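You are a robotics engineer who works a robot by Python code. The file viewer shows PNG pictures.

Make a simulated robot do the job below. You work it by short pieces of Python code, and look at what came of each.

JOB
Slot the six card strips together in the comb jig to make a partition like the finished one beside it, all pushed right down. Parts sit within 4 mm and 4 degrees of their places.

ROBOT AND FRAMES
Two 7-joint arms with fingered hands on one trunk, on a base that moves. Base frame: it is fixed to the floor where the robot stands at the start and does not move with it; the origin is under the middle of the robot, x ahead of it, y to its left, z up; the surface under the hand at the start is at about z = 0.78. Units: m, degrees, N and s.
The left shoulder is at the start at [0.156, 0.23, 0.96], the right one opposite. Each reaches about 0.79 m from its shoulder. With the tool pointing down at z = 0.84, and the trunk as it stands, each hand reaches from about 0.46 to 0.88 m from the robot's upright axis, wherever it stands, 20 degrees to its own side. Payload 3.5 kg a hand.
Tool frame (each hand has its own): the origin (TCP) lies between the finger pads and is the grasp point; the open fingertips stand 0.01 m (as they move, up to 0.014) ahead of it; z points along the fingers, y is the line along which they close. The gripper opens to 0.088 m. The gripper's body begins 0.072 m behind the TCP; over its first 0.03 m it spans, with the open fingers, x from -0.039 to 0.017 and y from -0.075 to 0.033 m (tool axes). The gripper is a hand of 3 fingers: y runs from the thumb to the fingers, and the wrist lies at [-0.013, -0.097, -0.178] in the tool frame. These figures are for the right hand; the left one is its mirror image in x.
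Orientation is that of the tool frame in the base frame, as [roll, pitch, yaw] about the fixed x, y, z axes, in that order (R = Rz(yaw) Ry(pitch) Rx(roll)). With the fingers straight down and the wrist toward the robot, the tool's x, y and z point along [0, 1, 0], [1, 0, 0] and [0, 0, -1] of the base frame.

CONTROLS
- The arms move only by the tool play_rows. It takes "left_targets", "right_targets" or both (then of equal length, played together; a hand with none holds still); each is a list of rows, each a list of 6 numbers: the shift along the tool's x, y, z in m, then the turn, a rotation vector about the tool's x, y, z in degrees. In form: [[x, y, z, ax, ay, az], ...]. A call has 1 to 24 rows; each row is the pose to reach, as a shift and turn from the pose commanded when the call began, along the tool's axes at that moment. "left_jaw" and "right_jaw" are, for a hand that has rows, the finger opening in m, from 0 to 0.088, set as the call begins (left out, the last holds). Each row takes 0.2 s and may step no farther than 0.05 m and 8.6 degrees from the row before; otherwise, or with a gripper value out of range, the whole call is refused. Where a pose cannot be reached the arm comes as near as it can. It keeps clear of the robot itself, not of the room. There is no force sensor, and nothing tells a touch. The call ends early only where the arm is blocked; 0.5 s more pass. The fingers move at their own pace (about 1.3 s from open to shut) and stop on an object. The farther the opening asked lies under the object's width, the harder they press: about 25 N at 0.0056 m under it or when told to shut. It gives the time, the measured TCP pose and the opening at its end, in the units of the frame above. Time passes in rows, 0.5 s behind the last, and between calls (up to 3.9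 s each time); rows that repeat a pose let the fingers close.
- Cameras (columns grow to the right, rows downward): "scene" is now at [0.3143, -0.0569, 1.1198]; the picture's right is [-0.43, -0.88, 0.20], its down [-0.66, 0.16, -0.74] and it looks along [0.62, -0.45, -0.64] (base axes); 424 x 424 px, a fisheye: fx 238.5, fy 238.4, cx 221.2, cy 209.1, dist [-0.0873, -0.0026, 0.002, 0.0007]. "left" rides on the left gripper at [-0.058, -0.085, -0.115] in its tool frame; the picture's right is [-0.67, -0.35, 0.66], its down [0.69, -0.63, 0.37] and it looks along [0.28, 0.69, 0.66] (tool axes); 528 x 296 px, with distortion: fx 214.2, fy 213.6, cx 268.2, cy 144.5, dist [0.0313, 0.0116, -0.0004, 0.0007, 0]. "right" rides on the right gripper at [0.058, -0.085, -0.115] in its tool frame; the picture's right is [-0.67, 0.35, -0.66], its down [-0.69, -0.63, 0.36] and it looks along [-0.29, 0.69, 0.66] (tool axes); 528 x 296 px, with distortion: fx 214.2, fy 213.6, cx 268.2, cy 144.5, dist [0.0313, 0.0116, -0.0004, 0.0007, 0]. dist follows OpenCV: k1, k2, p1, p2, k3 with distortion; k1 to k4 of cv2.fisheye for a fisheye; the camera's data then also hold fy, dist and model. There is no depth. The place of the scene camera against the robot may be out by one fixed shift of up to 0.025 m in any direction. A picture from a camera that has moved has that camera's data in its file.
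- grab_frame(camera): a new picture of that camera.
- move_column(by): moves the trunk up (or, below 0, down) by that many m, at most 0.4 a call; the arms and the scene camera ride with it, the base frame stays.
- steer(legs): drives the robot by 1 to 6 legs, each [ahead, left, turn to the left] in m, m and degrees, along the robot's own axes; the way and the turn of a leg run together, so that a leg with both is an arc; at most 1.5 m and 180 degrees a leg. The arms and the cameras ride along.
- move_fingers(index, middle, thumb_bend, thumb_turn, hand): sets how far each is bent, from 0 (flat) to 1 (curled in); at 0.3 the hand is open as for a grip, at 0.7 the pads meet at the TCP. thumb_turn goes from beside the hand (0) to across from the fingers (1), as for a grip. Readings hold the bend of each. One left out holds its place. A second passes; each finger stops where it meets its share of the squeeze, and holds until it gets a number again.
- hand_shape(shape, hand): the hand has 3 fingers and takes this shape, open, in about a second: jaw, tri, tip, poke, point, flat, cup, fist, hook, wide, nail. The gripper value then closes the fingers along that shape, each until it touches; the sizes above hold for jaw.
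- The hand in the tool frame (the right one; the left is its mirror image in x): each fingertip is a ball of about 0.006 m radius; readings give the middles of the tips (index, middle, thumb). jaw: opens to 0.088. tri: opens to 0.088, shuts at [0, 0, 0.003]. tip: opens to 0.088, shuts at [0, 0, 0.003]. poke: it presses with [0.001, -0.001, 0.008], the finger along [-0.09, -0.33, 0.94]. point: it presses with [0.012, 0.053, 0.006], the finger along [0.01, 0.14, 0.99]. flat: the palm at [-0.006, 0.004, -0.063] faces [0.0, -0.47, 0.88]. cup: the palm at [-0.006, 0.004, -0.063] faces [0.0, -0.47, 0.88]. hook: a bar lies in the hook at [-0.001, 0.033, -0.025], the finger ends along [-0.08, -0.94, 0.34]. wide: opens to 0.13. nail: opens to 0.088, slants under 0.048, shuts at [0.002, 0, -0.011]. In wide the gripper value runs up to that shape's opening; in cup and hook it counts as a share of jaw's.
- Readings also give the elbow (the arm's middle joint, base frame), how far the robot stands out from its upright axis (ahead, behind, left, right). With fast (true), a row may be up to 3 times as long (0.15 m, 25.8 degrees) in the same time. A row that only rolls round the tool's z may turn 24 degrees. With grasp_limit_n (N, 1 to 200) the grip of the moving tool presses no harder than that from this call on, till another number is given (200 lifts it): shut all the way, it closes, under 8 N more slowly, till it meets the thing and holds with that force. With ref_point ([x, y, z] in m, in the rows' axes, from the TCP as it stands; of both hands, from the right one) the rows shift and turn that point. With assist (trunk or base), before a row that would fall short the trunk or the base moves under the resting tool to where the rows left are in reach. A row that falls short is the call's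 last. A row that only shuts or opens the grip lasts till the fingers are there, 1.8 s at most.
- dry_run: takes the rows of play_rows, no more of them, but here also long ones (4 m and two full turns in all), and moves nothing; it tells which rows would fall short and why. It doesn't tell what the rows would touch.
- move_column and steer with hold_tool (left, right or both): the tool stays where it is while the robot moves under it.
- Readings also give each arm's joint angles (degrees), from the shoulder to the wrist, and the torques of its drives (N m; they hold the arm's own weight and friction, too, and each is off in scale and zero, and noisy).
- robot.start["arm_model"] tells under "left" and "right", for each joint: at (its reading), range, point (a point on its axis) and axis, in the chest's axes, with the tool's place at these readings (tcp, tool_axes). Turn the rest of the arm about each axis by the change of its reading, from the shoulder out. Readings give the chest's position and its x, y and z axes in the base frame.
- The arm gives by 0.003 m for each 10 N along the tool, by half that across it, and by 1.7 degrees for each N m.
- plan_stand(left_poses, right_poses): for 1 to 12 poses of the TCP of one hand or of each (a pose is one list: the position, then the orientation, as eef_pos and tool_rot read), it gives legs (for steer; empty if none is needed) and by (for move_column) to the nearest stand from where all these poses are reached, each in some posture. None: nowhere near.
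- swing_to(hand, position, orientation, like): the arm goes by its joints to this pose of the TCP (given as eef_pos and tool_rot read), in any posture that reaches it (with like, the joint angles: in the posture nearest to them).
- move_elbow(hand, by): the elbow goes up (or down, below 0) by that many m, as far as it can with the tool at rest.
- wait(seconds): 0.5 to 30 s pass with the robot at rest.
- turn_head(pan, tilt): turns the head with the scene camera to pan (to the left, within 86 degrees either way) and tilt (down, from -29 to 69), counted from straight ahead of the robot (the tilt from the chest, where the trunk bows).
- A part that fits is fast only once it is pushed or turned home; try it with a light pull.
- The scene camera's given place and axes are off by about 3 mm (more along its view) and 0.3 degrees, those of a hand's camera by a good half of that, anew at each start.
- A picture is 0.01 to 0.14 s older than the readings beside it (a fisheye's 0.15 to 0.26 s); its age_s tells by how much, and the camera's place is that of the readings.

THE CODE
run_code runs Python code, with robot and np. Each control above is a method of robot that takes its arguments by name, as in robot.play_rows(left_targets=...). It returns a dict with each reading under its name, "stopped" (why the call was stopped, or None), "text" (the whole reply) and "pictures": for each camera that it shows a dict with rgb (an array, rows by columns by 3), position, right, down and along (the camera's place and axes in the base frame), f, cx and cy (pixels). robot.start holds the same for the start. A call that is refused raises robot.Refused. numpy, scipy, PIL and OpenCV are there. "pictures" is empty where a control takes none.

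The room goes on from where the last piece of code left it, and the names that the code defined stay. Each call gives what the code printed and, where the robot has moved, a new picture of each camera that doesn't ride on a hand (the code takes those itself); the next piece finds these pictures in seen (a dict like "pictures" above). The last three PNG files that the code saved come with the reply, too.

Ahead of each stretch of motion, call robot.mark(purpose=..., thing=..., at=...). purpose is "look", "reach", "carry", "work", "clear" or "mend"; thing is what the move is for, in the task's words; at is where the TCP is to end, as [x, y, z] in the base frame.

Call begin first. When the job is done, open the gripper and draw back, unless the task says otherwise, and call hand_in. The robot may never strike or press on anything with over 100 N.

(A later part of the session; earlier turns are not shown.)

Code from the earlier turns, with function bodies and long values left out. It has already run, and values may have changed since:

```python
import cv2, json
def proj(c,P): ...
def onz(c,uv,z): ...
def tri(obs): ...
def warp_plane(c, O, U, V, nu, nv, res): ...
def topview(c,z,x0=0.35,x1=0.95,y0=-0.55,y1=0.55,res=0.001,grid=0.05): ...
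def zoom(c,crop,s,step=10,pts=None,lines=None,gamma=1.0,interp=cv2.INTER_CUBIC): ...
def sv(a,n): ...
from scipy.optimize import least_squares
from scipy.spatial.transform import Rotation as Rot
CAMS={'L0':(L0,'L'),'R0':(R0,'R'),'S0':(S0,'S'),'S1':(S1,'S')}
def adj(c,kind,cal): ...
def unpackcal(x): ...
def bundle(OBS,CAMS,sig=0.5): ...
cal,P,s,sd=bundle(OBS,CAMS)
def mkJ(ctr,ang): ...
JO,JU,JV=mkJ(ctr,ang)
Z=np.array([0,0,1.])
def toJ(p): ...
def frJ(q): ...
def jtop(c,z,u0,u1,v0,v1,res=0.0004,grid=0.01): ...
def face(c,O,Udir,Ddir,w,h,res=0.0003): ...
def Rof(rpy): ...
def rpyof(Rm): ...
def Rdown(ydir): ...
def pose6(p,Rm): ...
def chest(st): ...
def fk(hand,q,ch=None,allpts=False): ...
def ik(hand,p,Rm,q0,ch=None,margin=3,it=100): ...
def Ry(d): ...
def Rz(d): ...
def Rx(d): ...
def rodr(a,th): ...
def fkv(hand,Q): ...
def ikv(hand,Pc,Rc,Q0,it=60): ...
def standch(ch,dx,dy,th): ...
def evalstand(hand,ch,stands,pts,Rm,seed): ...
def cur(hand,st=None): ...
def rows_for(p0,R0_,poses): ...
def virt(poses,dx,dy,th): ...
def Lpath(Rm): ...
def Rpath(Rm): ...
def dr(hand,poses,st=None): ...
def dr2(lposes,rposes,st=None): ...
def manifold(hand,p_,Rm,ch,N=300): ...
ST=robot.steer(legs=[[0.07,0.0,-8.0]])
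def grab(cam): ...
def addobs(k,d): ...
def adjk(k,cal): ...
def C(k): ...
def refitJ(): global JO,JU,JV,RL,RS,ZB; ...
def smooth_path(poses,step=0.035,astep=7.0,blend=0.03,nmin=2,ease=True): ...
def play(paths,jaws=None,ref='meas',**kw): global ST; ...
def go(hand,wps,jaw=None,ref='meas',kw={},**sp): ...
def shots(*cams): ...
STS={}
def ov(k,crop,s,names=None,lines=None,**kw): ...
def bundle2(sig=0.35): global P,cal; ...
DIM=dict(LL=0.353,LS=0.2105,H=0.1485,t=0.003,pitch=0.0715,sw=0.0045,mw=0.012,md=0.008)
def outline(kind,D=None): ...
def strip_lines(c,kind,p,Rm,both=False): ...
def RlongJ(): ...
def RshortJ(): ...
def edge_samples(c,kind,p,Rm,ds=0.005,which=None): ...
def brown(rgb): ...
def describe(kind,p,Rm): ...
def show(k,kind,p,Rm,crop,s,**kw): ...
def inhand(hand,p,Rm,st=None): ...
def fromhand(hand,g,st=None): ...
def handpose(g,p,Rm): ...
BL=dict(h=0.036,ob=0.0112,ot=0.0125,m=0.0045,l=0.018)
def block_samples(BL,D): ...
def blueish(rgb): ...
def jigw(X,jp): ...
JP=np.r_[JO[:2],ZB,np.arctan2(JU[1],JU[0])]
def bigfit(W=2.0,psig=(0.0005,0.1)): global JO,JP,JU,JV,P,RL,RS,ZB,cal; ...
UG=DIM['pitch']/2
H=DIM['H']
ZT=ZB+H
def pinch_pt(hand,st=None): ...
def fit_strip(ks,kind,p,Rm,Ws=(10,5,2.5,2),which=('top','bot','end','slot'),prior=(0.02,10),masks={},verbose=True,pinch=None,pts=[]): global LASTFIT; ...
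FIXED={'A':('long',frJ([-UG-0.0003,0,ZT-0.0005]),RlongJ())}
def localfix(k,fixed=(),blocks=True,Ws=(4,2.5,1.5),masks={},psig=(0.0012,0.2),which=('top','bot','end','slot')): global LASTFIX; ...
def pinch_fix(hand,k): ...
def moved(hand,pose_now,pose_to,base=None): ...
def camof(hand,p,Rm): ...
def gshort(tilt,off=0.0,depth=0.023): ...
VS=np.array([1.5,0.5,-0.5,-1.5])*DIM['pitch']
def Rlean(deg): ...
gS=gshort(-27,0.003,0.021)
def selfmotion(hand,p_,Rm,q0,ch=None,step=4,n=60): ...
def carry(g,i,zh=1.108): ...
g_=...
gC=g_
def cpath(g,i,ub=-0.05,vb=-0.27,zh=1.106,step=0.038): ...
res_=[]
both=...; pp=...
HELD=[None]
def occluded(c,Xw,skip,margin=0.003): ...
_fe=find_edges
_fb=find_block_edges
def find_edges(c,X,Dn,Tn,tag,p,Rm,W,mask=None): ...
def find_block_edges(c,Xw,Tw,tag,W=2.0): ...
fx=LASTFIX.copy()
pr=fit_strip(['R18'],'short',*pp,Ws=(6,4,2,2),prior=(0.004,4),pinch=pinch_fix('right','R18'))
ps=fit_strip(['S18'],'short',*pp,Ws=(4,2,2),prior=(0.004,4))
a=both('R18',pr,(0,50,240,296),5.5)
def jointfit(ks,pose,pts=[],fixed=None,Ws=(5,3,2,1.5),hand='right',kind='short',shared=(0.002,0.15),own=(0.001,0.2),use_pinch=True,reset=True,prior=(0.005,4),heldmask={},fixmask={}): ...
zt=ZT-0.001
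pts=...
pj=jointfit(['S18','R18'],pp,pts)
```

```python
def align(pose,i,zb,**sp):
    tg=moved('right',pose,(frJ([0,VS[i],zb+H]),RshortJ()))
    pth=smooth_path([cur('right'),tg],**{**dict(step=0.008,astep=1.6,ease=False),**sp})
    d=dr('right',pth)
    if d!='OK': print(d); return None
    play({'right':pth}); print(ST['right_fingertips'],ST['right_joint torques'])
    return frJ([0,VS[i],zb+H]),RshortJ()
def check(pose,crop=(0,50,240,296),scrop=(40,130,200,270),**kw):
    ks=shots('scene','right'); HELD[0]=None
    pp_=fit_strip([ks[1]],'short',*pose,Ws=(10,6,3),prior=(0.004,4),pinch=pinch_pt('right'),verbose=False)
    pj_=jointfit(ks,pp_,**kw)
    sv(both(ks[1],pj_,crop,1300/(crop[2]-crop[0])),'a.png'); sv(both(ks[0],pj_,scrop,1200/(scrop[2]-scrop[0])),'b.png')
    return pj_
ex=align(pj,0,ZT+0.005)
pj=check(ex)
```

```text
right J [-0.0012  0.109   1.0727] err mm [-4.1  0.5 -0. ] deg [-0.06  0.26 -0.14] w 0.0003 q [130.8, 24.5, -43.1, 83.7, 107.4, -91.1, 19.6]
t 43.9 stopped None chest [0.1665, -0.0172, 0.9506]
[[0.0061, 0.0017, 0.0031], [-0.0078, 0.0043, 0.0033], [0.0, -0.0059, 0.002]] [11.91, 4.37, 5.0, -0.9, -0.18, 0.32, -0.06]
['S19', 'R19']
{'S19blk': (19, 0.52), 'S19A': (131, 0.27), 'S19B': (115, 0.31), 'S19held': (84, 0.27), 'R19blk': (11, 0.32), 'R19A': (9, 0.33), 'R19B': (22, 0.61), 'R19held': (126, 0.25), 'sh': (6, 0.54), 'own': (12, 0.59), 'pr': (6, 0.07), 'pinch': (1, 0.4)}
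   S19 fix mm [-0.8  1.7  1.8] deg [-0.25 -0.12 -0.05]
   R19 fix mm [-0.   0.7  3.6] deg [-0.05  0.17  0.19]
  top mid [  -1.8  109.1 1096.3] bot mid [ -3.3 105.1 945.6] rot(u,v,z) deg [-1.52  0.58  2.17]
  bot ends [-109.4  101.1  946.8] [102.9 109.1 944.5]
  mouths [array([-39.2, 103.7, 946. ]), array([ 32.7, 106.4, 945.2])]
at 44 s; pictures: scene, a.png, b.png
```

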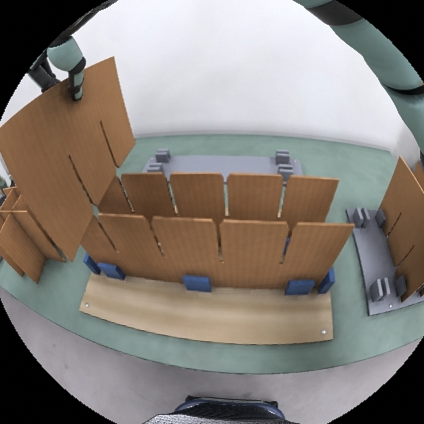

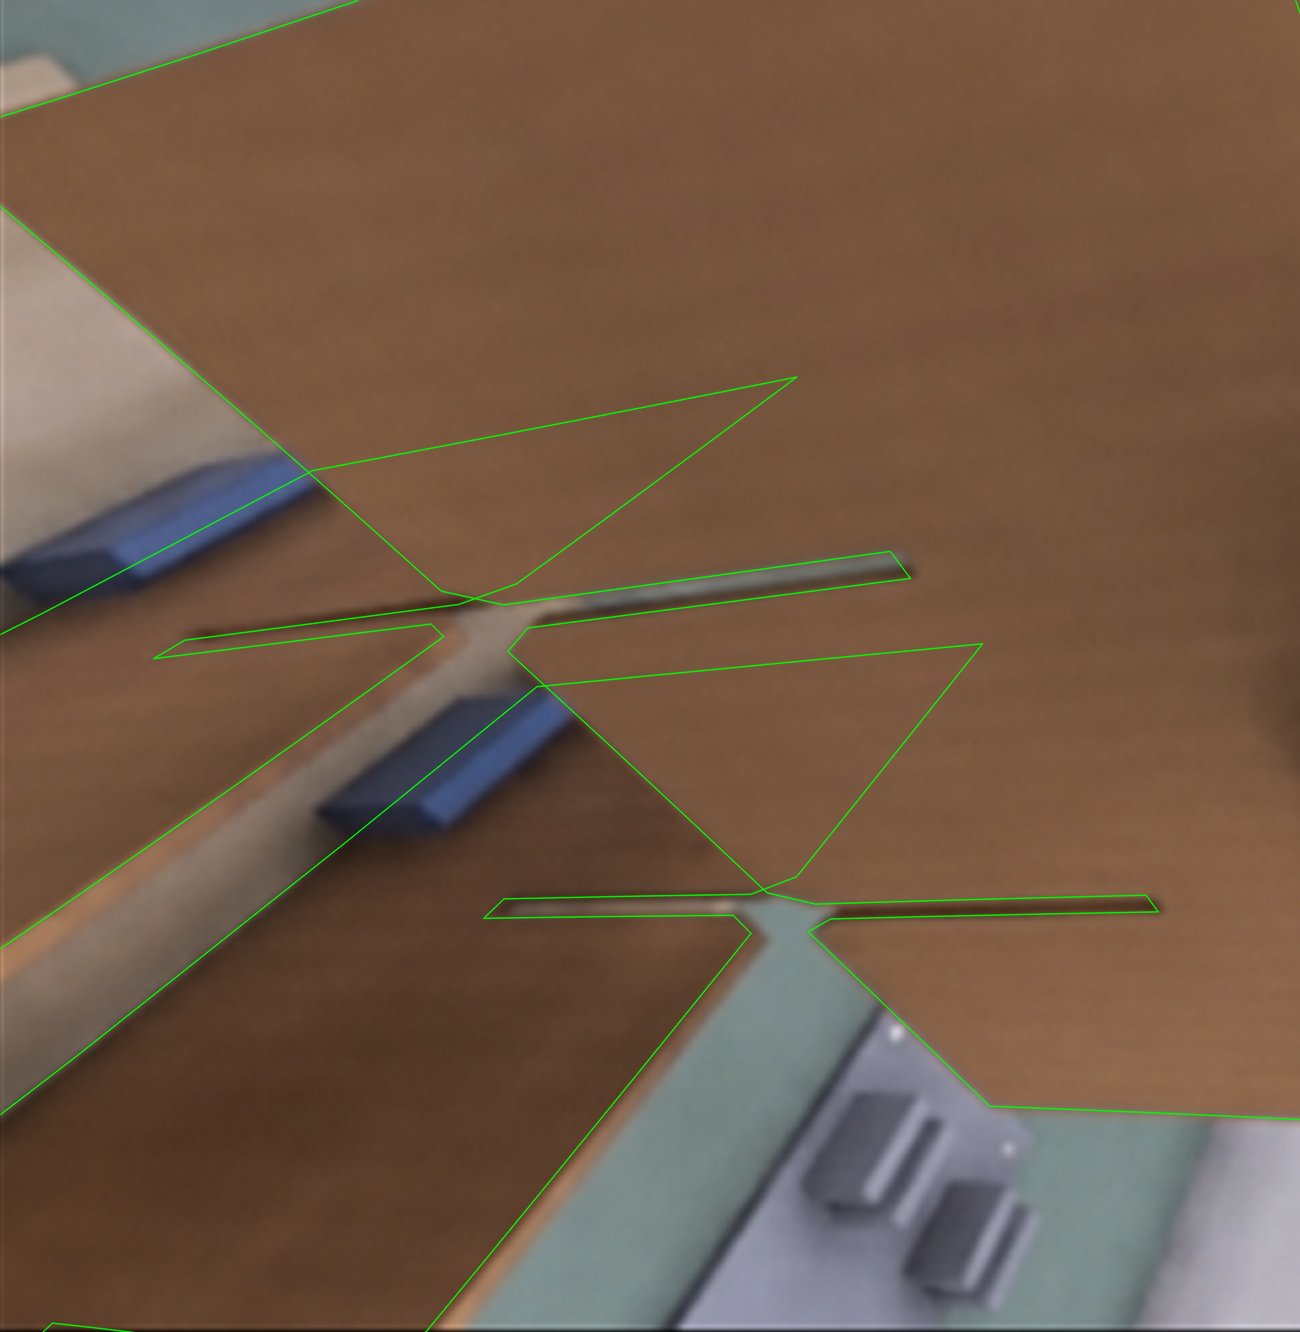

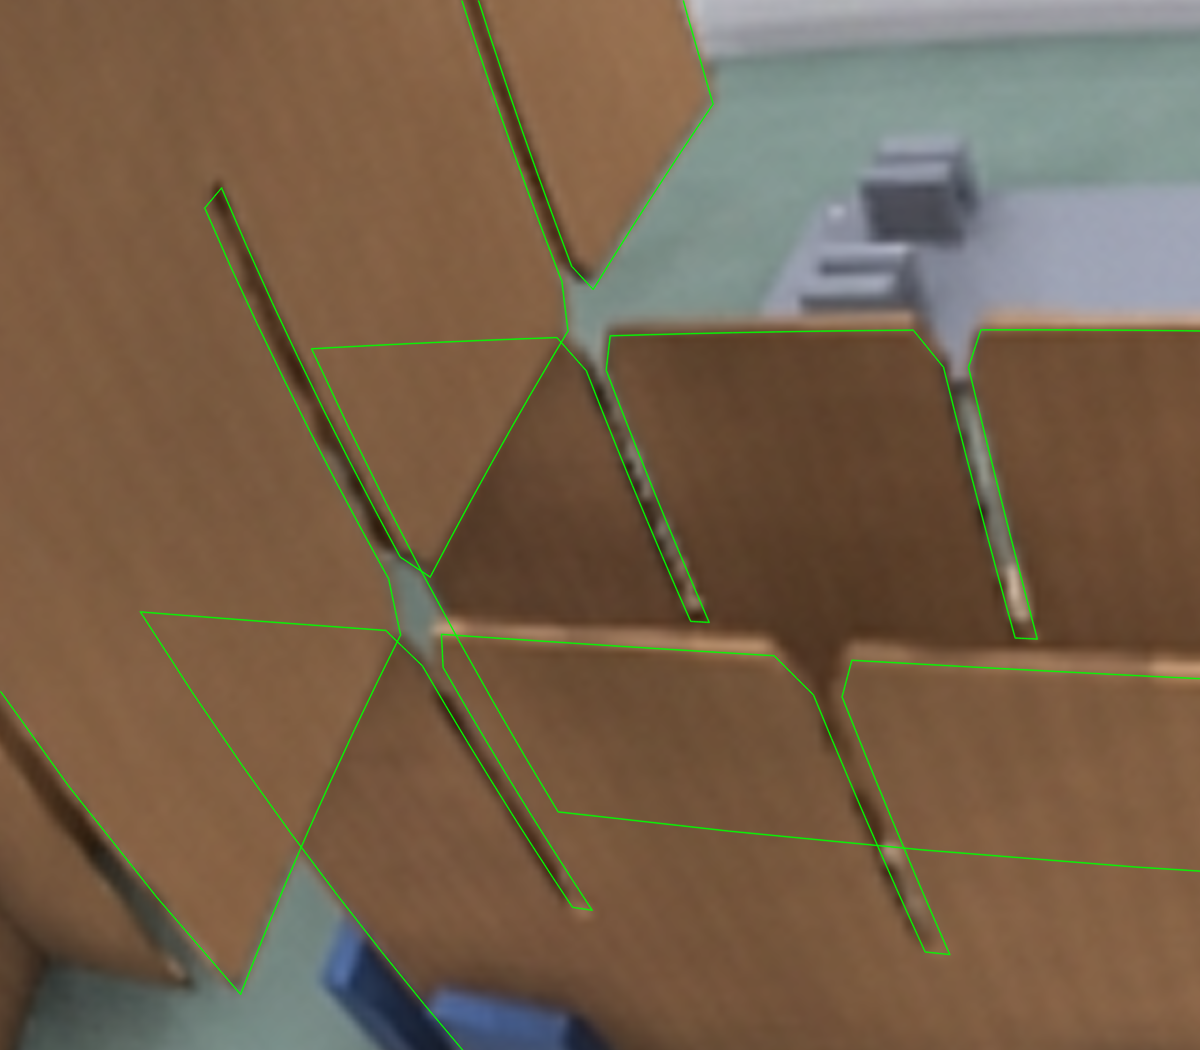

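```python
ex=align(pj,0,ZT+0.0005,step=0.004)
pj=check(ex)
```

```text
right J [0.0035 0.1084 1.0681] err mm [2.6 0.  1.6] deg [-0.24 -0.2   0.14] w 0.0003 q [129.7, 25.2, -43.7, 86.3, 104.1, -89.7, 22.2]
t 44.8 stopped None chest [0.1665, -0.0171, 0.9506]
[[0.0047, 0.0019, 0.003], [-0.0067, 0.0038, 0.0018], [0.0006, -0.0067, 0.0016]] [12.29, 4.16, 5.08, -0.98, -0.17, 0.24, -0.05]
['S20', 'R20']
{'S20blk': (20, 0.61), 'S20A': (128, 0.24), 'S20B': (116, 0.3), 'S20held': (86, 0.16), 'R20blk': (12, 0.36), 'R20A': (7, 1.07), 'R20B': (29, 0.49), 'R20held': (119, 0.24), 'sh': (6, 0.58), 'own': (12, 0.61), 'pr': (6, 0.12), 'pinch': (1, 1.14)}
   S20 fix mm [-0.4  1.4  1.5] deg [-0.23 -0.1  -0.04]
   R20 fix mm [-1.8 -0.9  2.2] deg [-0.04  0.19 -0.15]
  top mid [  -0.9  104.2 1090.4] bot mid [  3.9 108.7 939.8] rot(u,v,z) deg [ 1.74 -1.78 -1.47]
  bot ends [-102.3  111.5  936.5] [110. 106. 943.]
  mouths [array([-32.1, 109.7, 938.7]), array([ 39.8, 107.8, 940.9])]
at 45 s; pictures: scene, a.png, b.png
```

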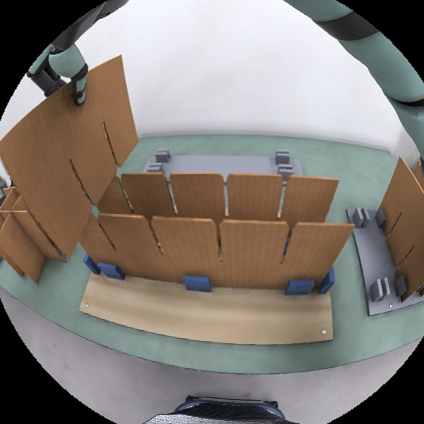

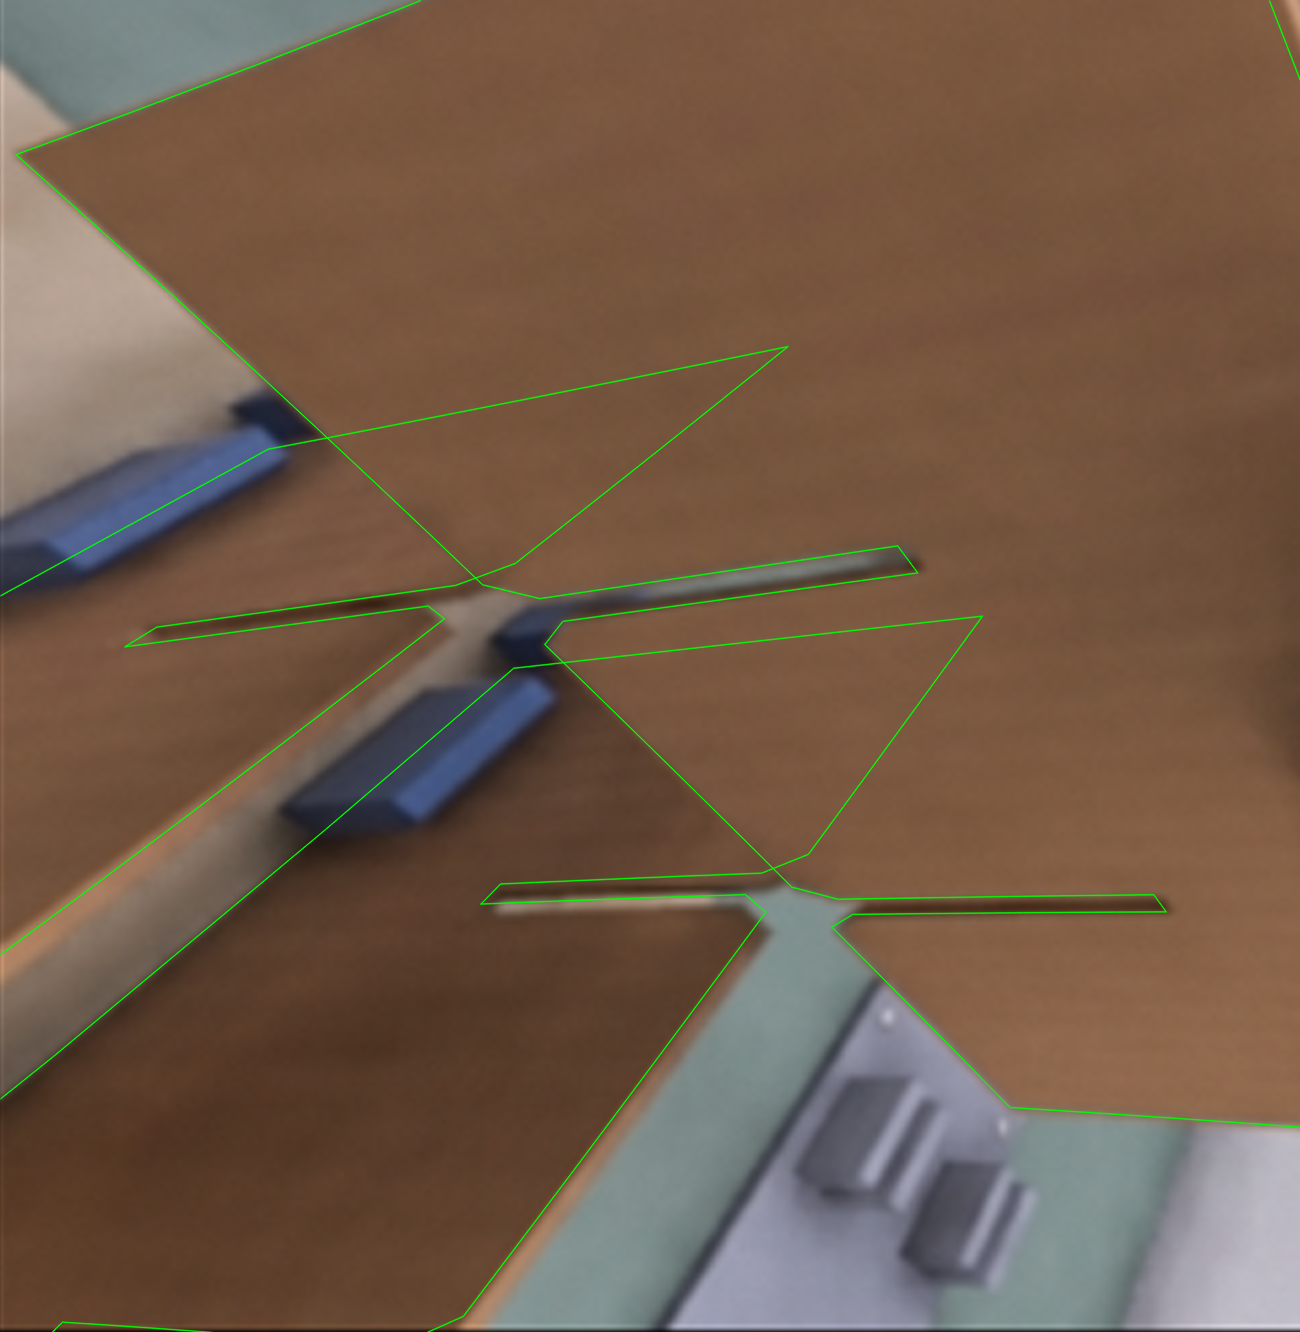

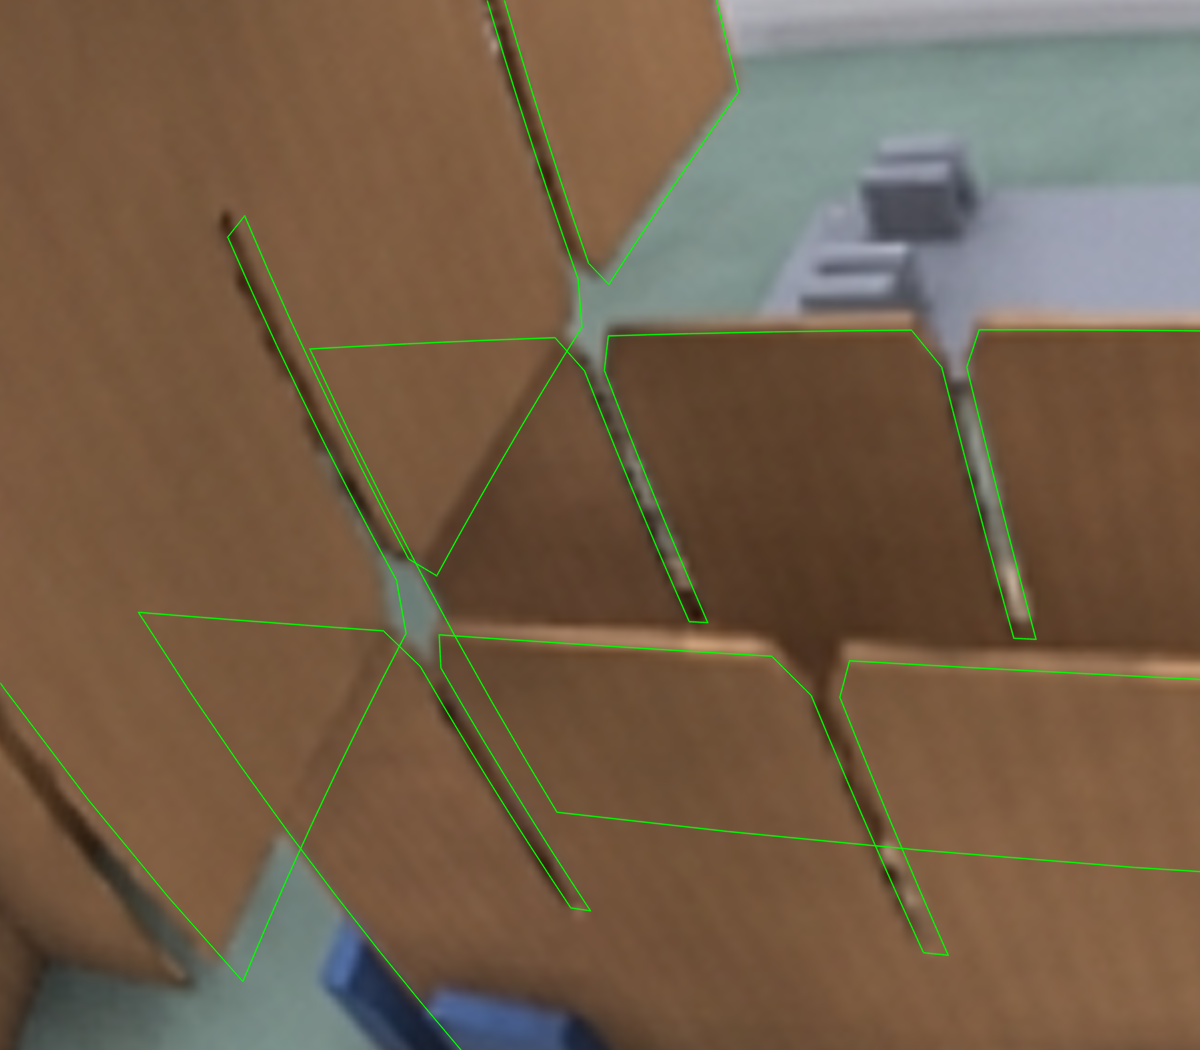

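```python
for i in range(3):
    g1_=robot.grab_frame(camera='scene'); g2_=robot.grab_frame(camera='right')
    print(g1_['text'][:300],g1_['taken'],g2_['taken'],g1_['pictures']['scene']['age_s'],g2_['pictures']['right']['age_s'])
    print(np.abs(g1_['pictures']['scene']['rgb'].astype(float)-CAMS['S20'][0]['rgb'])[50:260,0:140].mean(),np.abs(g2_['pictures']['right']['rgb'].astype(float)-CAMS['R20'][0]['rgb']).mean())
pj=check(pj)
```

```text
taken   0.259 0.108
0.7848072562358277 9.617526617526618
taken   0.259 0.108
0.7862131519274377 8.537484217171718
taken   0.259 0.108
0.7900340136054422 2.8189112407862407
['S21', 'R21']
{'S21blk': (22, 0.61), 'S21A': (128, 0.25), 'S21B': (115, 0.3), 'S21held': (87, 0.24), 'R21blk': (10, 0.54), 'R21A': (10, 0.62), 'R21B': (29, 0.84), 'R21held': (118, 0.22), 'sh': (6, 0.65), 'own': (12, 0.66), 'pr': (6, 0.1), 'pinch': (1, 1.14)}
   S21 fix mm [-0.4  1.4  1.6] deg [-0.25 -0.08 -0.03]
   R21 fix mm [-1.3 -0.5  2.1] deg [ 0.03  0.26 -0.16]
  top mid [  -0.4  104.6 1090.4] bot mid [  4.2 109.3 939.7] rot(u,v,z) deg [ 1.81 -1.73 -1.5 ]
  bot ends [-102.   112.1  936.6] [110.3 106.5 942.9]
  mouths [array([-31.8, 110.3, 938.7]), array([ 40.1, 108.3, 940.8])]
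at 45 s; pictures: a.png, b.png
```

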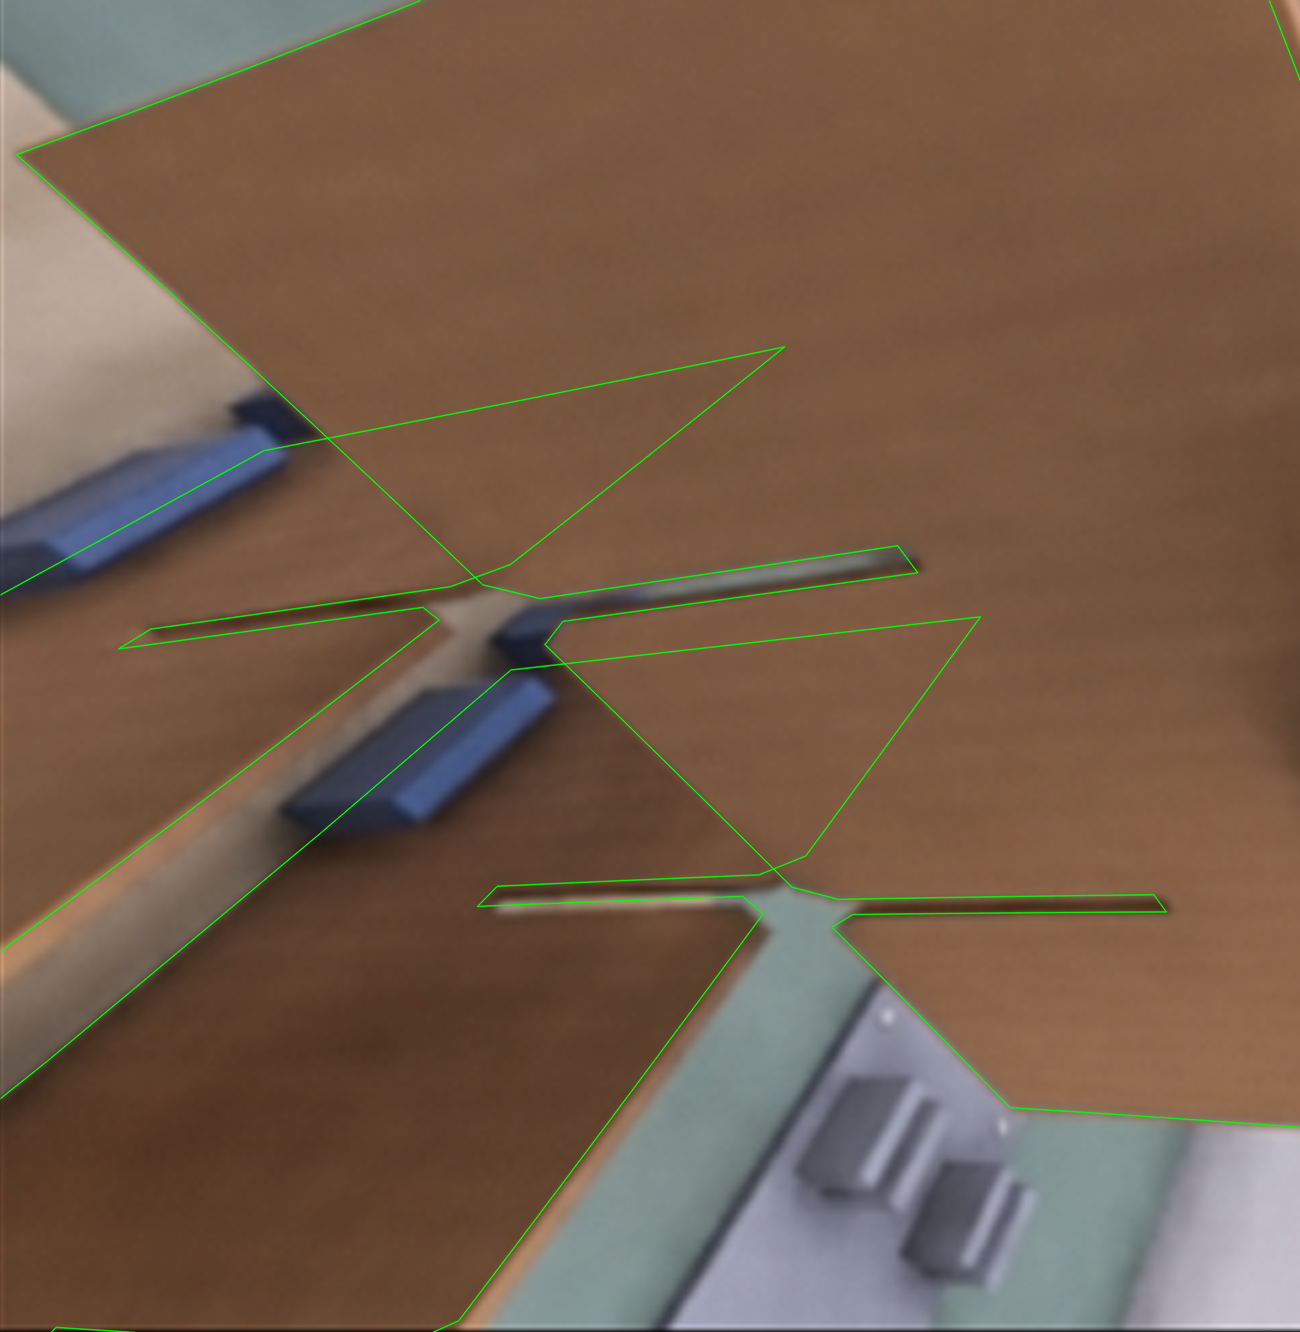

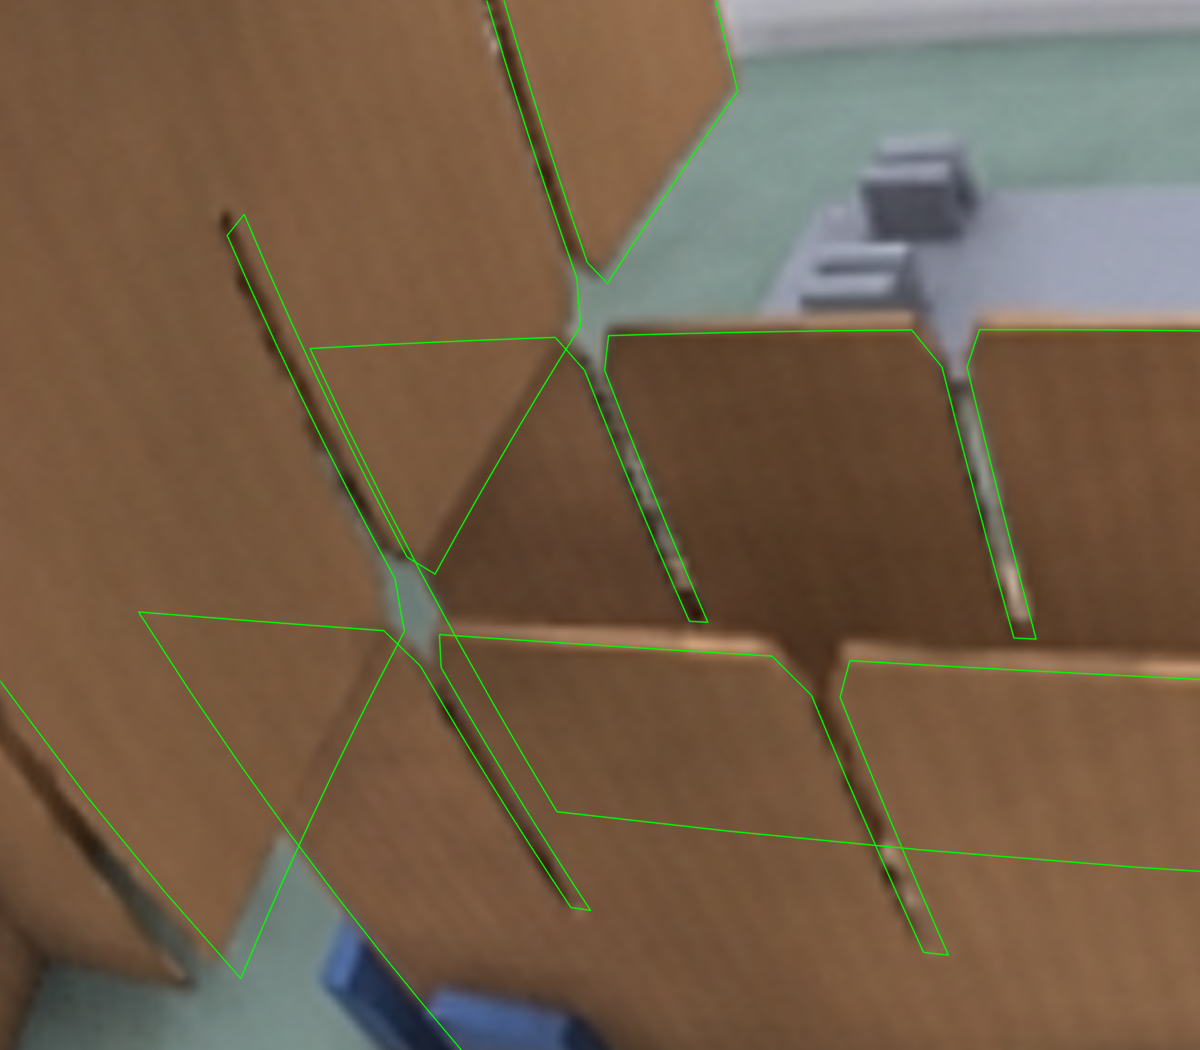

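```python
def ginhand(k,init):
    e=cal['pic'].pop(k,None); HELD[0]=None; F=dict(FIXED); FIXED.clear()
    q=fit_strip([k],'short',*fromhand('right',init,STS[k]),Ws=(14,8,4,2),prior=(0.004,4),pinch=pinch_pt('right',STS[k]),verbose=False)
    FIXED.update(F)
    if e is not None: cal['pic'][k]=e
    return inhand('right',*q,STS[k])
gs=[]; g_=gC
for k in ('R17','R18','R19','R20'):
    g_=ginhand(k,g_); gs.append(g_); print(k,g_[0]*1000,np.degrees(Rot.from_matrix(g_[1]@gS[1].T).as_rotvec()))
def gmean(l): return np.mean([g[0] for g in l],0),Rot.from_matrix([g[1] for g in l]).mean().as_matrix()
gm=gmean([gs[1],gs[2],gs[3],gs[3]])
pm=(pj[0]+cur('right')[1]@(gm[0]-gs[3][0]),pj[1]@gs[3][1].T@gm[1]); describe('short',*pm)
def insert(pose,i,zs,du=0.0,dv=0.0,step=0.014):
    t_=[moved('right',pose,(frJ([du,VS[i]+dv,z+H]),RshortJ())) for z in zs]
    pth=smooth_path([cur('right'),t_[0]],step=0.005,astep=1.2,ease=False,nmin=1)
    if len(t_)>1: pth+=smooth_path(t_,step=step)
    d=dr('right',pth)
    if d!='OK': print(d); return None
    play({'right':pth}); print(ST['right_fingertips'],ST['right_joint torques'])
    return frJ([du,VS[i]+dv,zs[-1]+H]),RshortJ()
ex=insert(pm,0,[ZT-0.004,0.872])
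pj=check(ex,crop=(0,0,330,296),scrop=(30,110,200,280))
```

```text
R17 [ -7.4144   1.2654 -20.0426] [ 2.8615 -1.798  -0.543 ]
R18 [ -7.2894   2.2873 -19.0067] [ 4.535  -0.0125 -3.8784]
R19 [ -8.9751   2.469  -18.0656] [ 4.6257  0.6604 -6.3734]
R20 [ -7.1891   0.725  -19.603 ] [ 3.3958 -1.1538 -4.5814]
  top mid [   0.2  105.5 1090.2] bot mid [  2.9 108.4 939.5] rot(u,v,z) deg [ 1.14 -1.01 -1.44]
  bot ends [-103.3  111.1  937.7] [109.1 105.7 941.4]
right J [0.0022 0.1115 0.9978] err mm [-0.6  0.9 -2.7] deg [ 0.49 -0.16 -0.11] w 0.0003 q [121.5, 25.1, -46.7, 94.4, 97.5, -85.7, 23.2]
t 46.9 stopped None chest [0.1665, -0.0172, 0.9506]
[[0.0047, 0.0019, 0.003], [-0.0111, 0.0029, 0.0017], [0.0, -0.0059, 0.0022]] [12.18, 4.33, 5.44, -0.31, -0.22, 0.4, -0.04]
['S22', 'R22']
{'S22blk': (18, 0.26), 'S22A': (118, 0.29), 'S22B': (106, 0.71), 'S22held': (69, 0.23), 'R22blk': (3, 1.01), 'R22A': (24, 0.14), 'R22held': (95, 0.36), 'sh': (6, 0.6), 'own': (12, 0.5), 'pr': (6, 0.17), 'pinch': (1, 2.77)}
   S22 fix mm [1.3 0.3 0.7] deg [-0.06  0.21 -0.06]
   R22 fix mm [1.8 0.7 1.8] deg [0.15 0.43 0.22]
  top mid [   2.2  109.7 1021.4] bot mid [  3.9 108.1 870.6] rot(u,v,z) deg [-0.58 -0.66 -1.22]
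  bot ends [-102.3  110.4  869.4] [110.2 105.9 871.8]
  mouths [array([-32. , 108.9, 870.2]), array([ 39.9, 107.4, 871. ])]
at 47 s; pictures: scene, a.png, b.png
```

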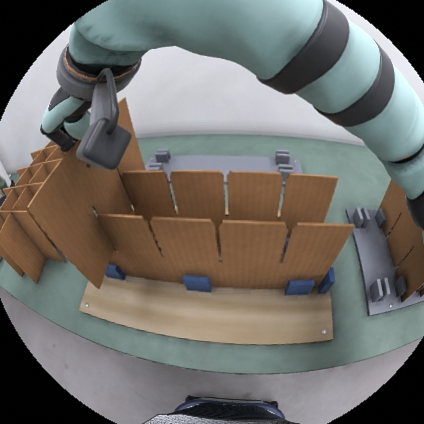

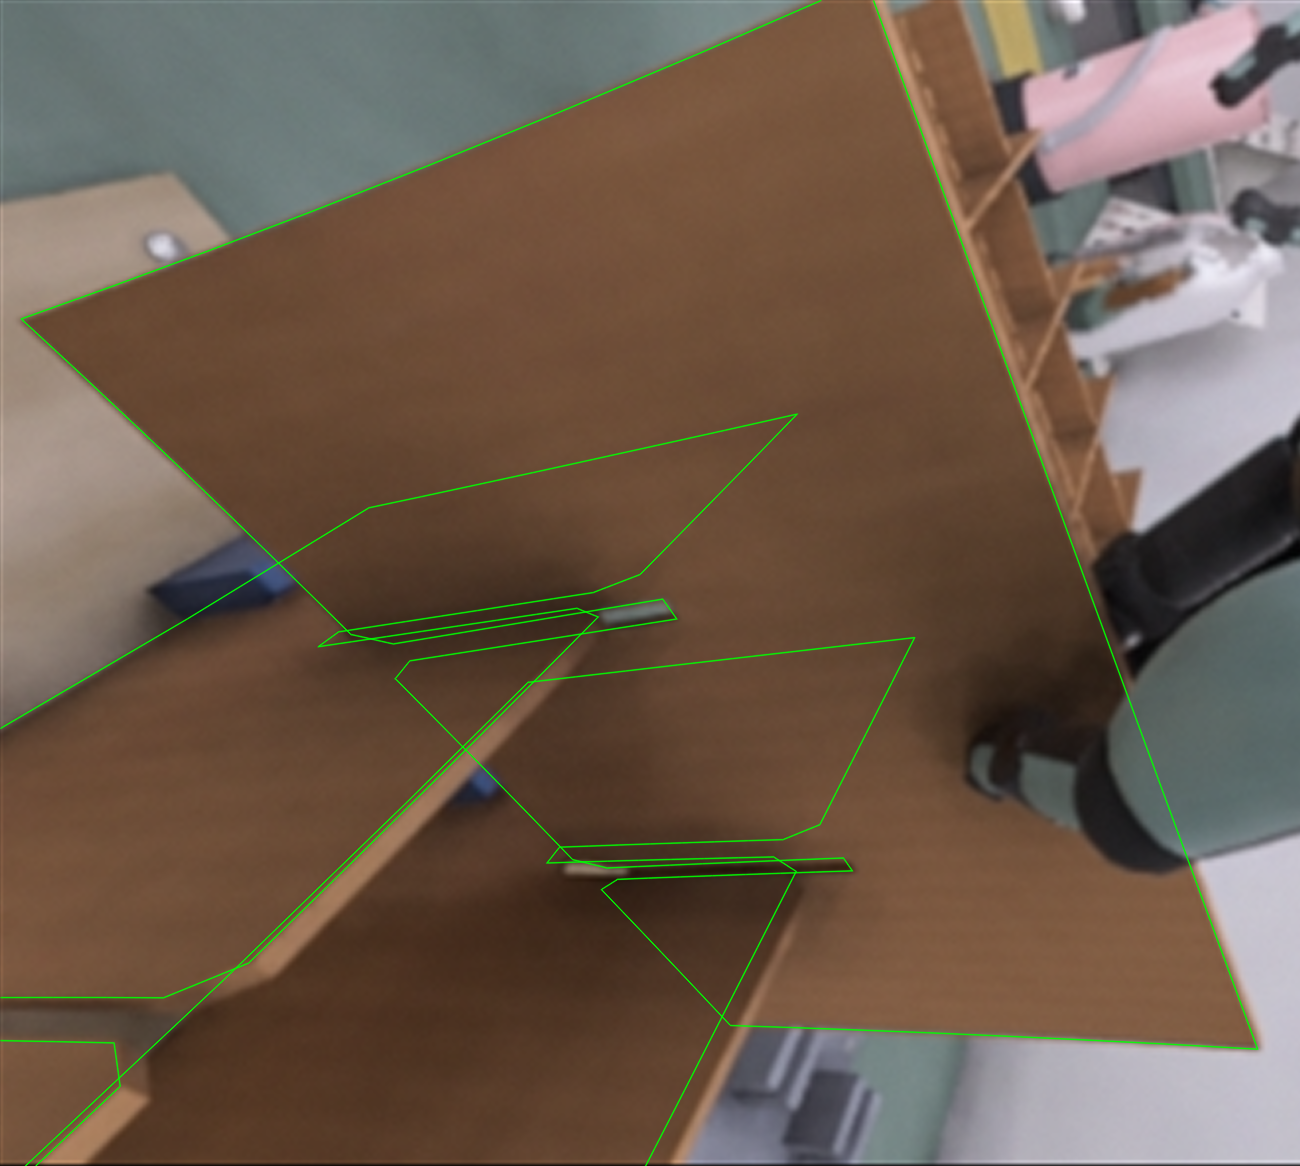

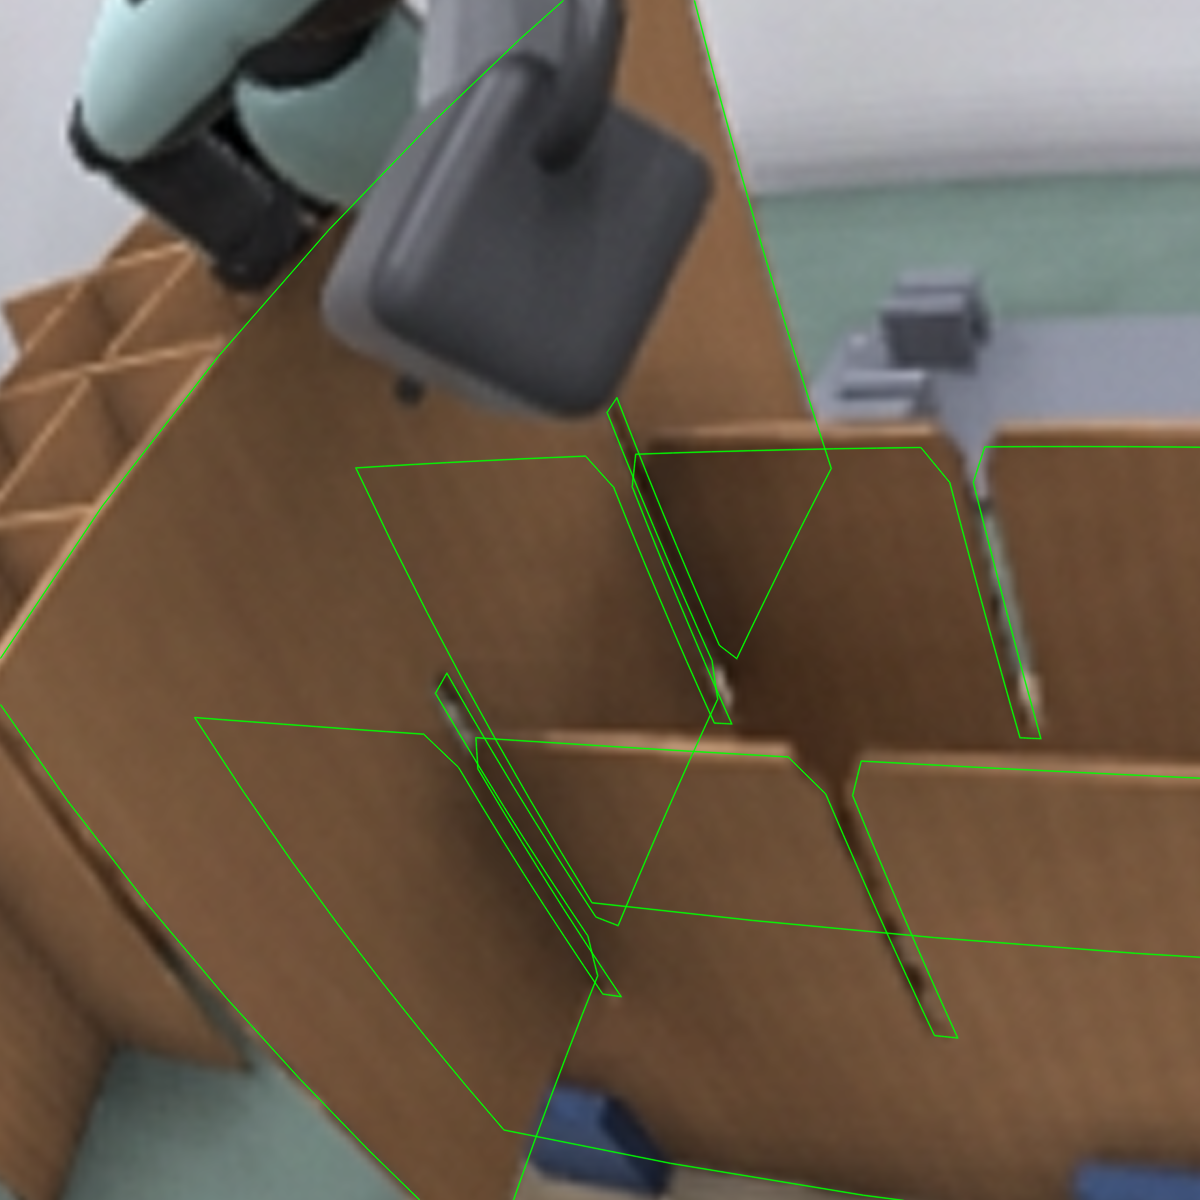

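```python
def blob(k,X,r=3):
    c=C(k); q=proj(c,X)[0]; h,w=c['rgb'].shape[:2]
    if not(r+3<q[0]<w-r-4 and r+3<q[1]<h-r-4) or (X-c['position'])@c['along']<0.03: return None
    if occluded(c,np.array([X]),None,0.004)[0]: return None
    x0,y0=int(round(q[0])),int(round(q[1])); a=c['rgb'][y0-r-2:y0+r+3,x0-r-2:x0+r+3].astype(float)
    f=cv2.GaussianBlur(a[...,2]-0.6*a[...,0]*0,(0,0),0.8); f=f-np.median(f); j=np.unravel_index(np.argmax(f),f.shape)
    if f[j]<25 or a[j].min()<0.75*a[j].max(): return None
    m=np.clip(f-0.5*f[j],0,None); yy,xx=np.mgrid[:f.shape[0],:f.shape[1]]; m[np.hypot(yy-j[0],xx-j[1])>4]=0
    return (x0-r-2+(m*xx).sum()/m.sum(),y0-r-2+(m*yy).sum()/m.sum())
def screwpts(ks,names=('JNL','JNR','JFL','JFR','SR1','LRl','LRr')):
    out=[]
    for k in ks:
        for n in names:
            b=blob(k,P[n])
            if b is not None: out.append((k,P[n],b)); print(k,n,np.round(np.array(b)-proj(C(k),P[n])[0],1),end='; ')
    print(); return out
ks=['S22','R22']
pj=jointfit(ks,pj,screwpts(ks),fixed=[])
for n in 'AB':
    q=fit_strip(ks,'long',*FIXED[n][1:],Ws=(8,5,3,2),prior=(0.002,1)); describe('long',*q)
sv(show('S22','long',*q,(60,150,380,350),4),'a.png')
```

```text
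S22 JNL [-0.   0.2]; S22 JNR [ 0.7 -0.1]; S22 SR1 [0.3 0.1]; 
{'S22blk': (20, 0.23), 'S22held': (68, 0.18), 'R22blk': (3, 1.42), 'R22held': (95, 0.36), 'pt0': (2, 0.71), 'pt1': (2, 0.23), 'pt2': (2, 0.27), 'sh': (6, 0.25), 'own': (12, 0.56), 'pr': (6, 0.09), 'pinch': (1, 2.72)}
   S22 fix mm [-0.4  1.3 -0.1] deg [-0.12 -0.08 -0.01]
   R22 fix mm [0.6 2.8 0.7] deg [0.11 0.17 0.1 ]
  top mid [   1.5  111.6 1020.7] bot mid [  3.9 109.8 869.9] rot(u,v,z) deg [-0.65 -0.92 -1.36]
  bot ends [-102.3  112.4  868.2] [110.1 107.3 871.7]
  mouths [array([-32.1, 110.7, 869.4]), array([ 39.8, 109. , 870.5])]
S22 {'slot': (10, 0.75), 'bot': (41, -0.11), 'end': (21, 0.04), 'top': (43, 0.02)} mad 0.15 | R22 {'slot': (8, -0.17), 'bot': (5, 0.23), 'top': (10, -0.03)} mad 0.19 | 
  top mid [-36.4   2.1 936.7] bot mid [-36.    1.2 785.9] rot(u,v,z) deg [-0.36 -0.15 -0.28]
  bot ends [ -36.9 -177.   787. ] [-35.2 179.4 784.8]
S22 {'slot': (58, -0.03), 'end': (15, 0.05), 'top': (43, -0.07)} mad 0.17 | R22 {'top': (3, 0.01)} mad 0.03 | 
  top mid [ 39.5   0.4 935.7] bot mid [ 36.8   0.3 785. ] rot(u,v,z) deg [-0.04  1.01  0.06]
  bot ends [  37.  -177.9  785.1] [ 36.6 178.5 784.9]
at 47 s; pictures: a.png
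```

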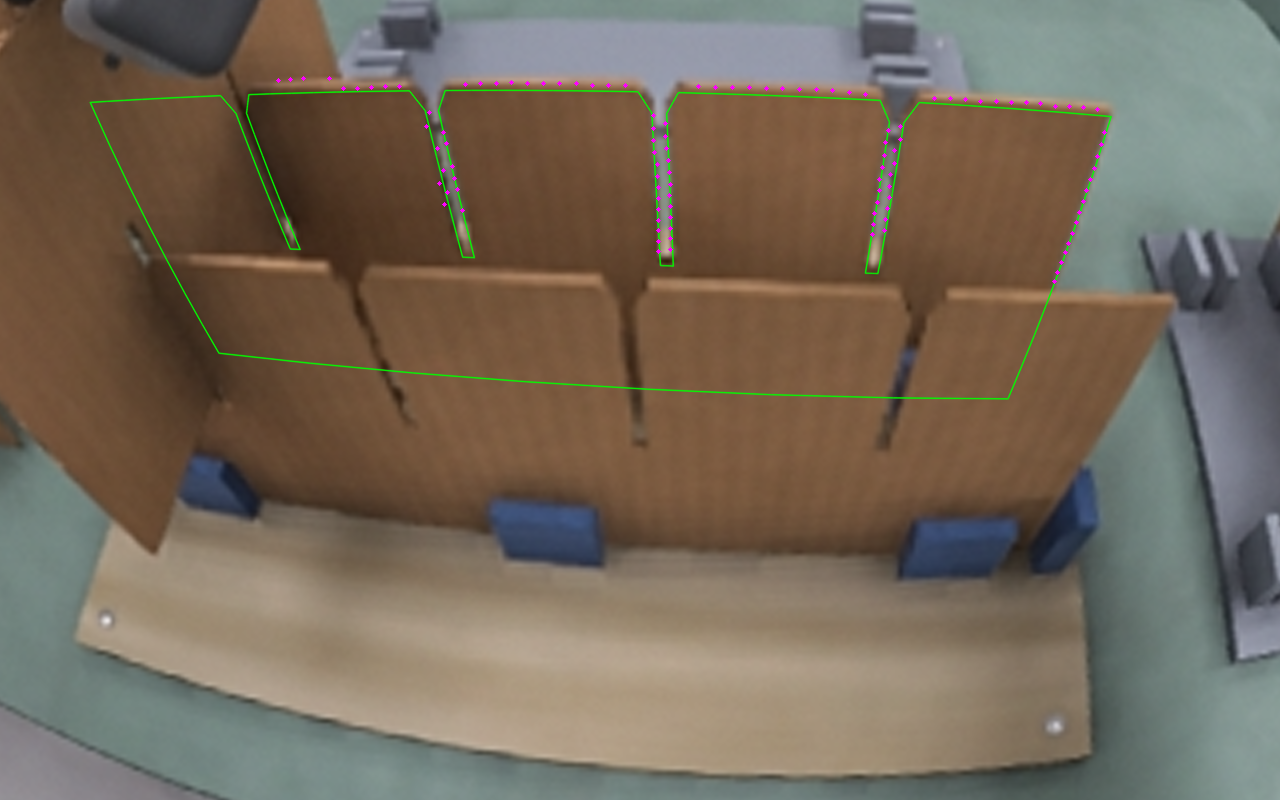

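```python
ex=insert(pj,0,[0.867,0.842],du=0.0004,dv=0.0004,step=0.008)
def check2(pose,crop=(0,0,330,296),scrop=(30,110,380,350),longs=True):
    ks=shots('scene','right'); HELD[0]=('short',)+tuple(pose)
    pp_=fit_strip([ks[1]],'short',*pose,Ws=(10,6,3),prior=(0.004,3),pinch=pinch_pt('right'),verbose=False)
    HELD[0]=('short',)+pp_
    cal['pic'][ks[0]]=np.r_[JV*0.0013,0,0,0]
    pj_=jointfit(ks,pp_,screwpts(ks[:1]),fixed=[])
    if longs:
        for n in 'AB':
            q=fit_strip(ks[:1],'long',*FIXED[n][1:],Ws=(6,3,2),prior=(0.0012,1),verbose=False); print(n,end=''); describe('long',*q)
    sv(both(ks[1],pj_,crop,1200/(crop[2]-crop[0])),'a.png'); sv(both(ks[0],pj_,scrop,1300/(scrop[2]-scrop[0])),'b.png')
    return pj_
pj=check2(ex)
```

```text
right J [0.0005 0.106  0.971 ] err mm [-0.3 -2.5  1.1] deg [-0.25 -0.25 -0.18] w 0.0003 q [117.5, 25.6, -47.4, 97.8, 94.8, -83.6, 22.6]
t 48.6 stopped None chest [0.1665, -0.0171, 0.9506]
[[0.0047, 0.0019, 0.003], [-0.0111, 0.0029, 0.0017], [-0.0005, -0.0073, 0.0013]] [12.09, 3.52, 5.53, -0.27, -0.19, 0.25, -0.05]
['S23', 'R23']
S23 JNL [-0.7  0.2]; S23 JNR [-0.3  0.2]; S23 SR1 [-0.5  0.3]; 
{'S23blk': (17, 0.24), 'S23held': (42, 0.15), 'R23blk': (1, 1.65), 'R23held': (87, 0.3), 'pt0': (2, 0.56), 'pt1': (2, 0.19), 'pt2': (2, 0.36), 'sh': (6, 0.1), 'own': (12, 0.11), 'pr': (6, 0.06), 'pinch': (1, 2.01)}
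   S23 fix mm [ 0.4  1.2 -0.2] deg [-0.1   0.02 -0.03]
   R23 fix mm [ 0.3  1.6 -0.2] deg [ 0.08 -0.01  0.  ]
  top mid [  0.1 106.4 994.4] bot mid [  2.  109.9 843.7] rot(u,v,z) deg [ 1.32 -0.73 -0.45]
  bot ends [-104.2  110.8  842.3] [108.3 109.  845. ]
  mouths [array([-33.9, 110.2, 843.2]), array([ 38. , 109.6, 844.1])]
A  top mid [-33.3  -0.4 936.5] bot mid [-35.5  -0.1 785.8] rot(u,v,z) deg [0.09 0.85 0.06]
  bot ends [ -35.3 -178.3  785.5] [-35.7 178.1 786.1]
B  top mid [ 38.   -0.1 935.1] bot mid [ 36.5  -0.2 784.3] rot(u,v,z) deg [-0.07  0.57  0.12]
  bot ends [  36.9 -178.5  784.5] [ 36.1 178.  784.1]
at 49 s; pictures: scene, a.png, b.png
```

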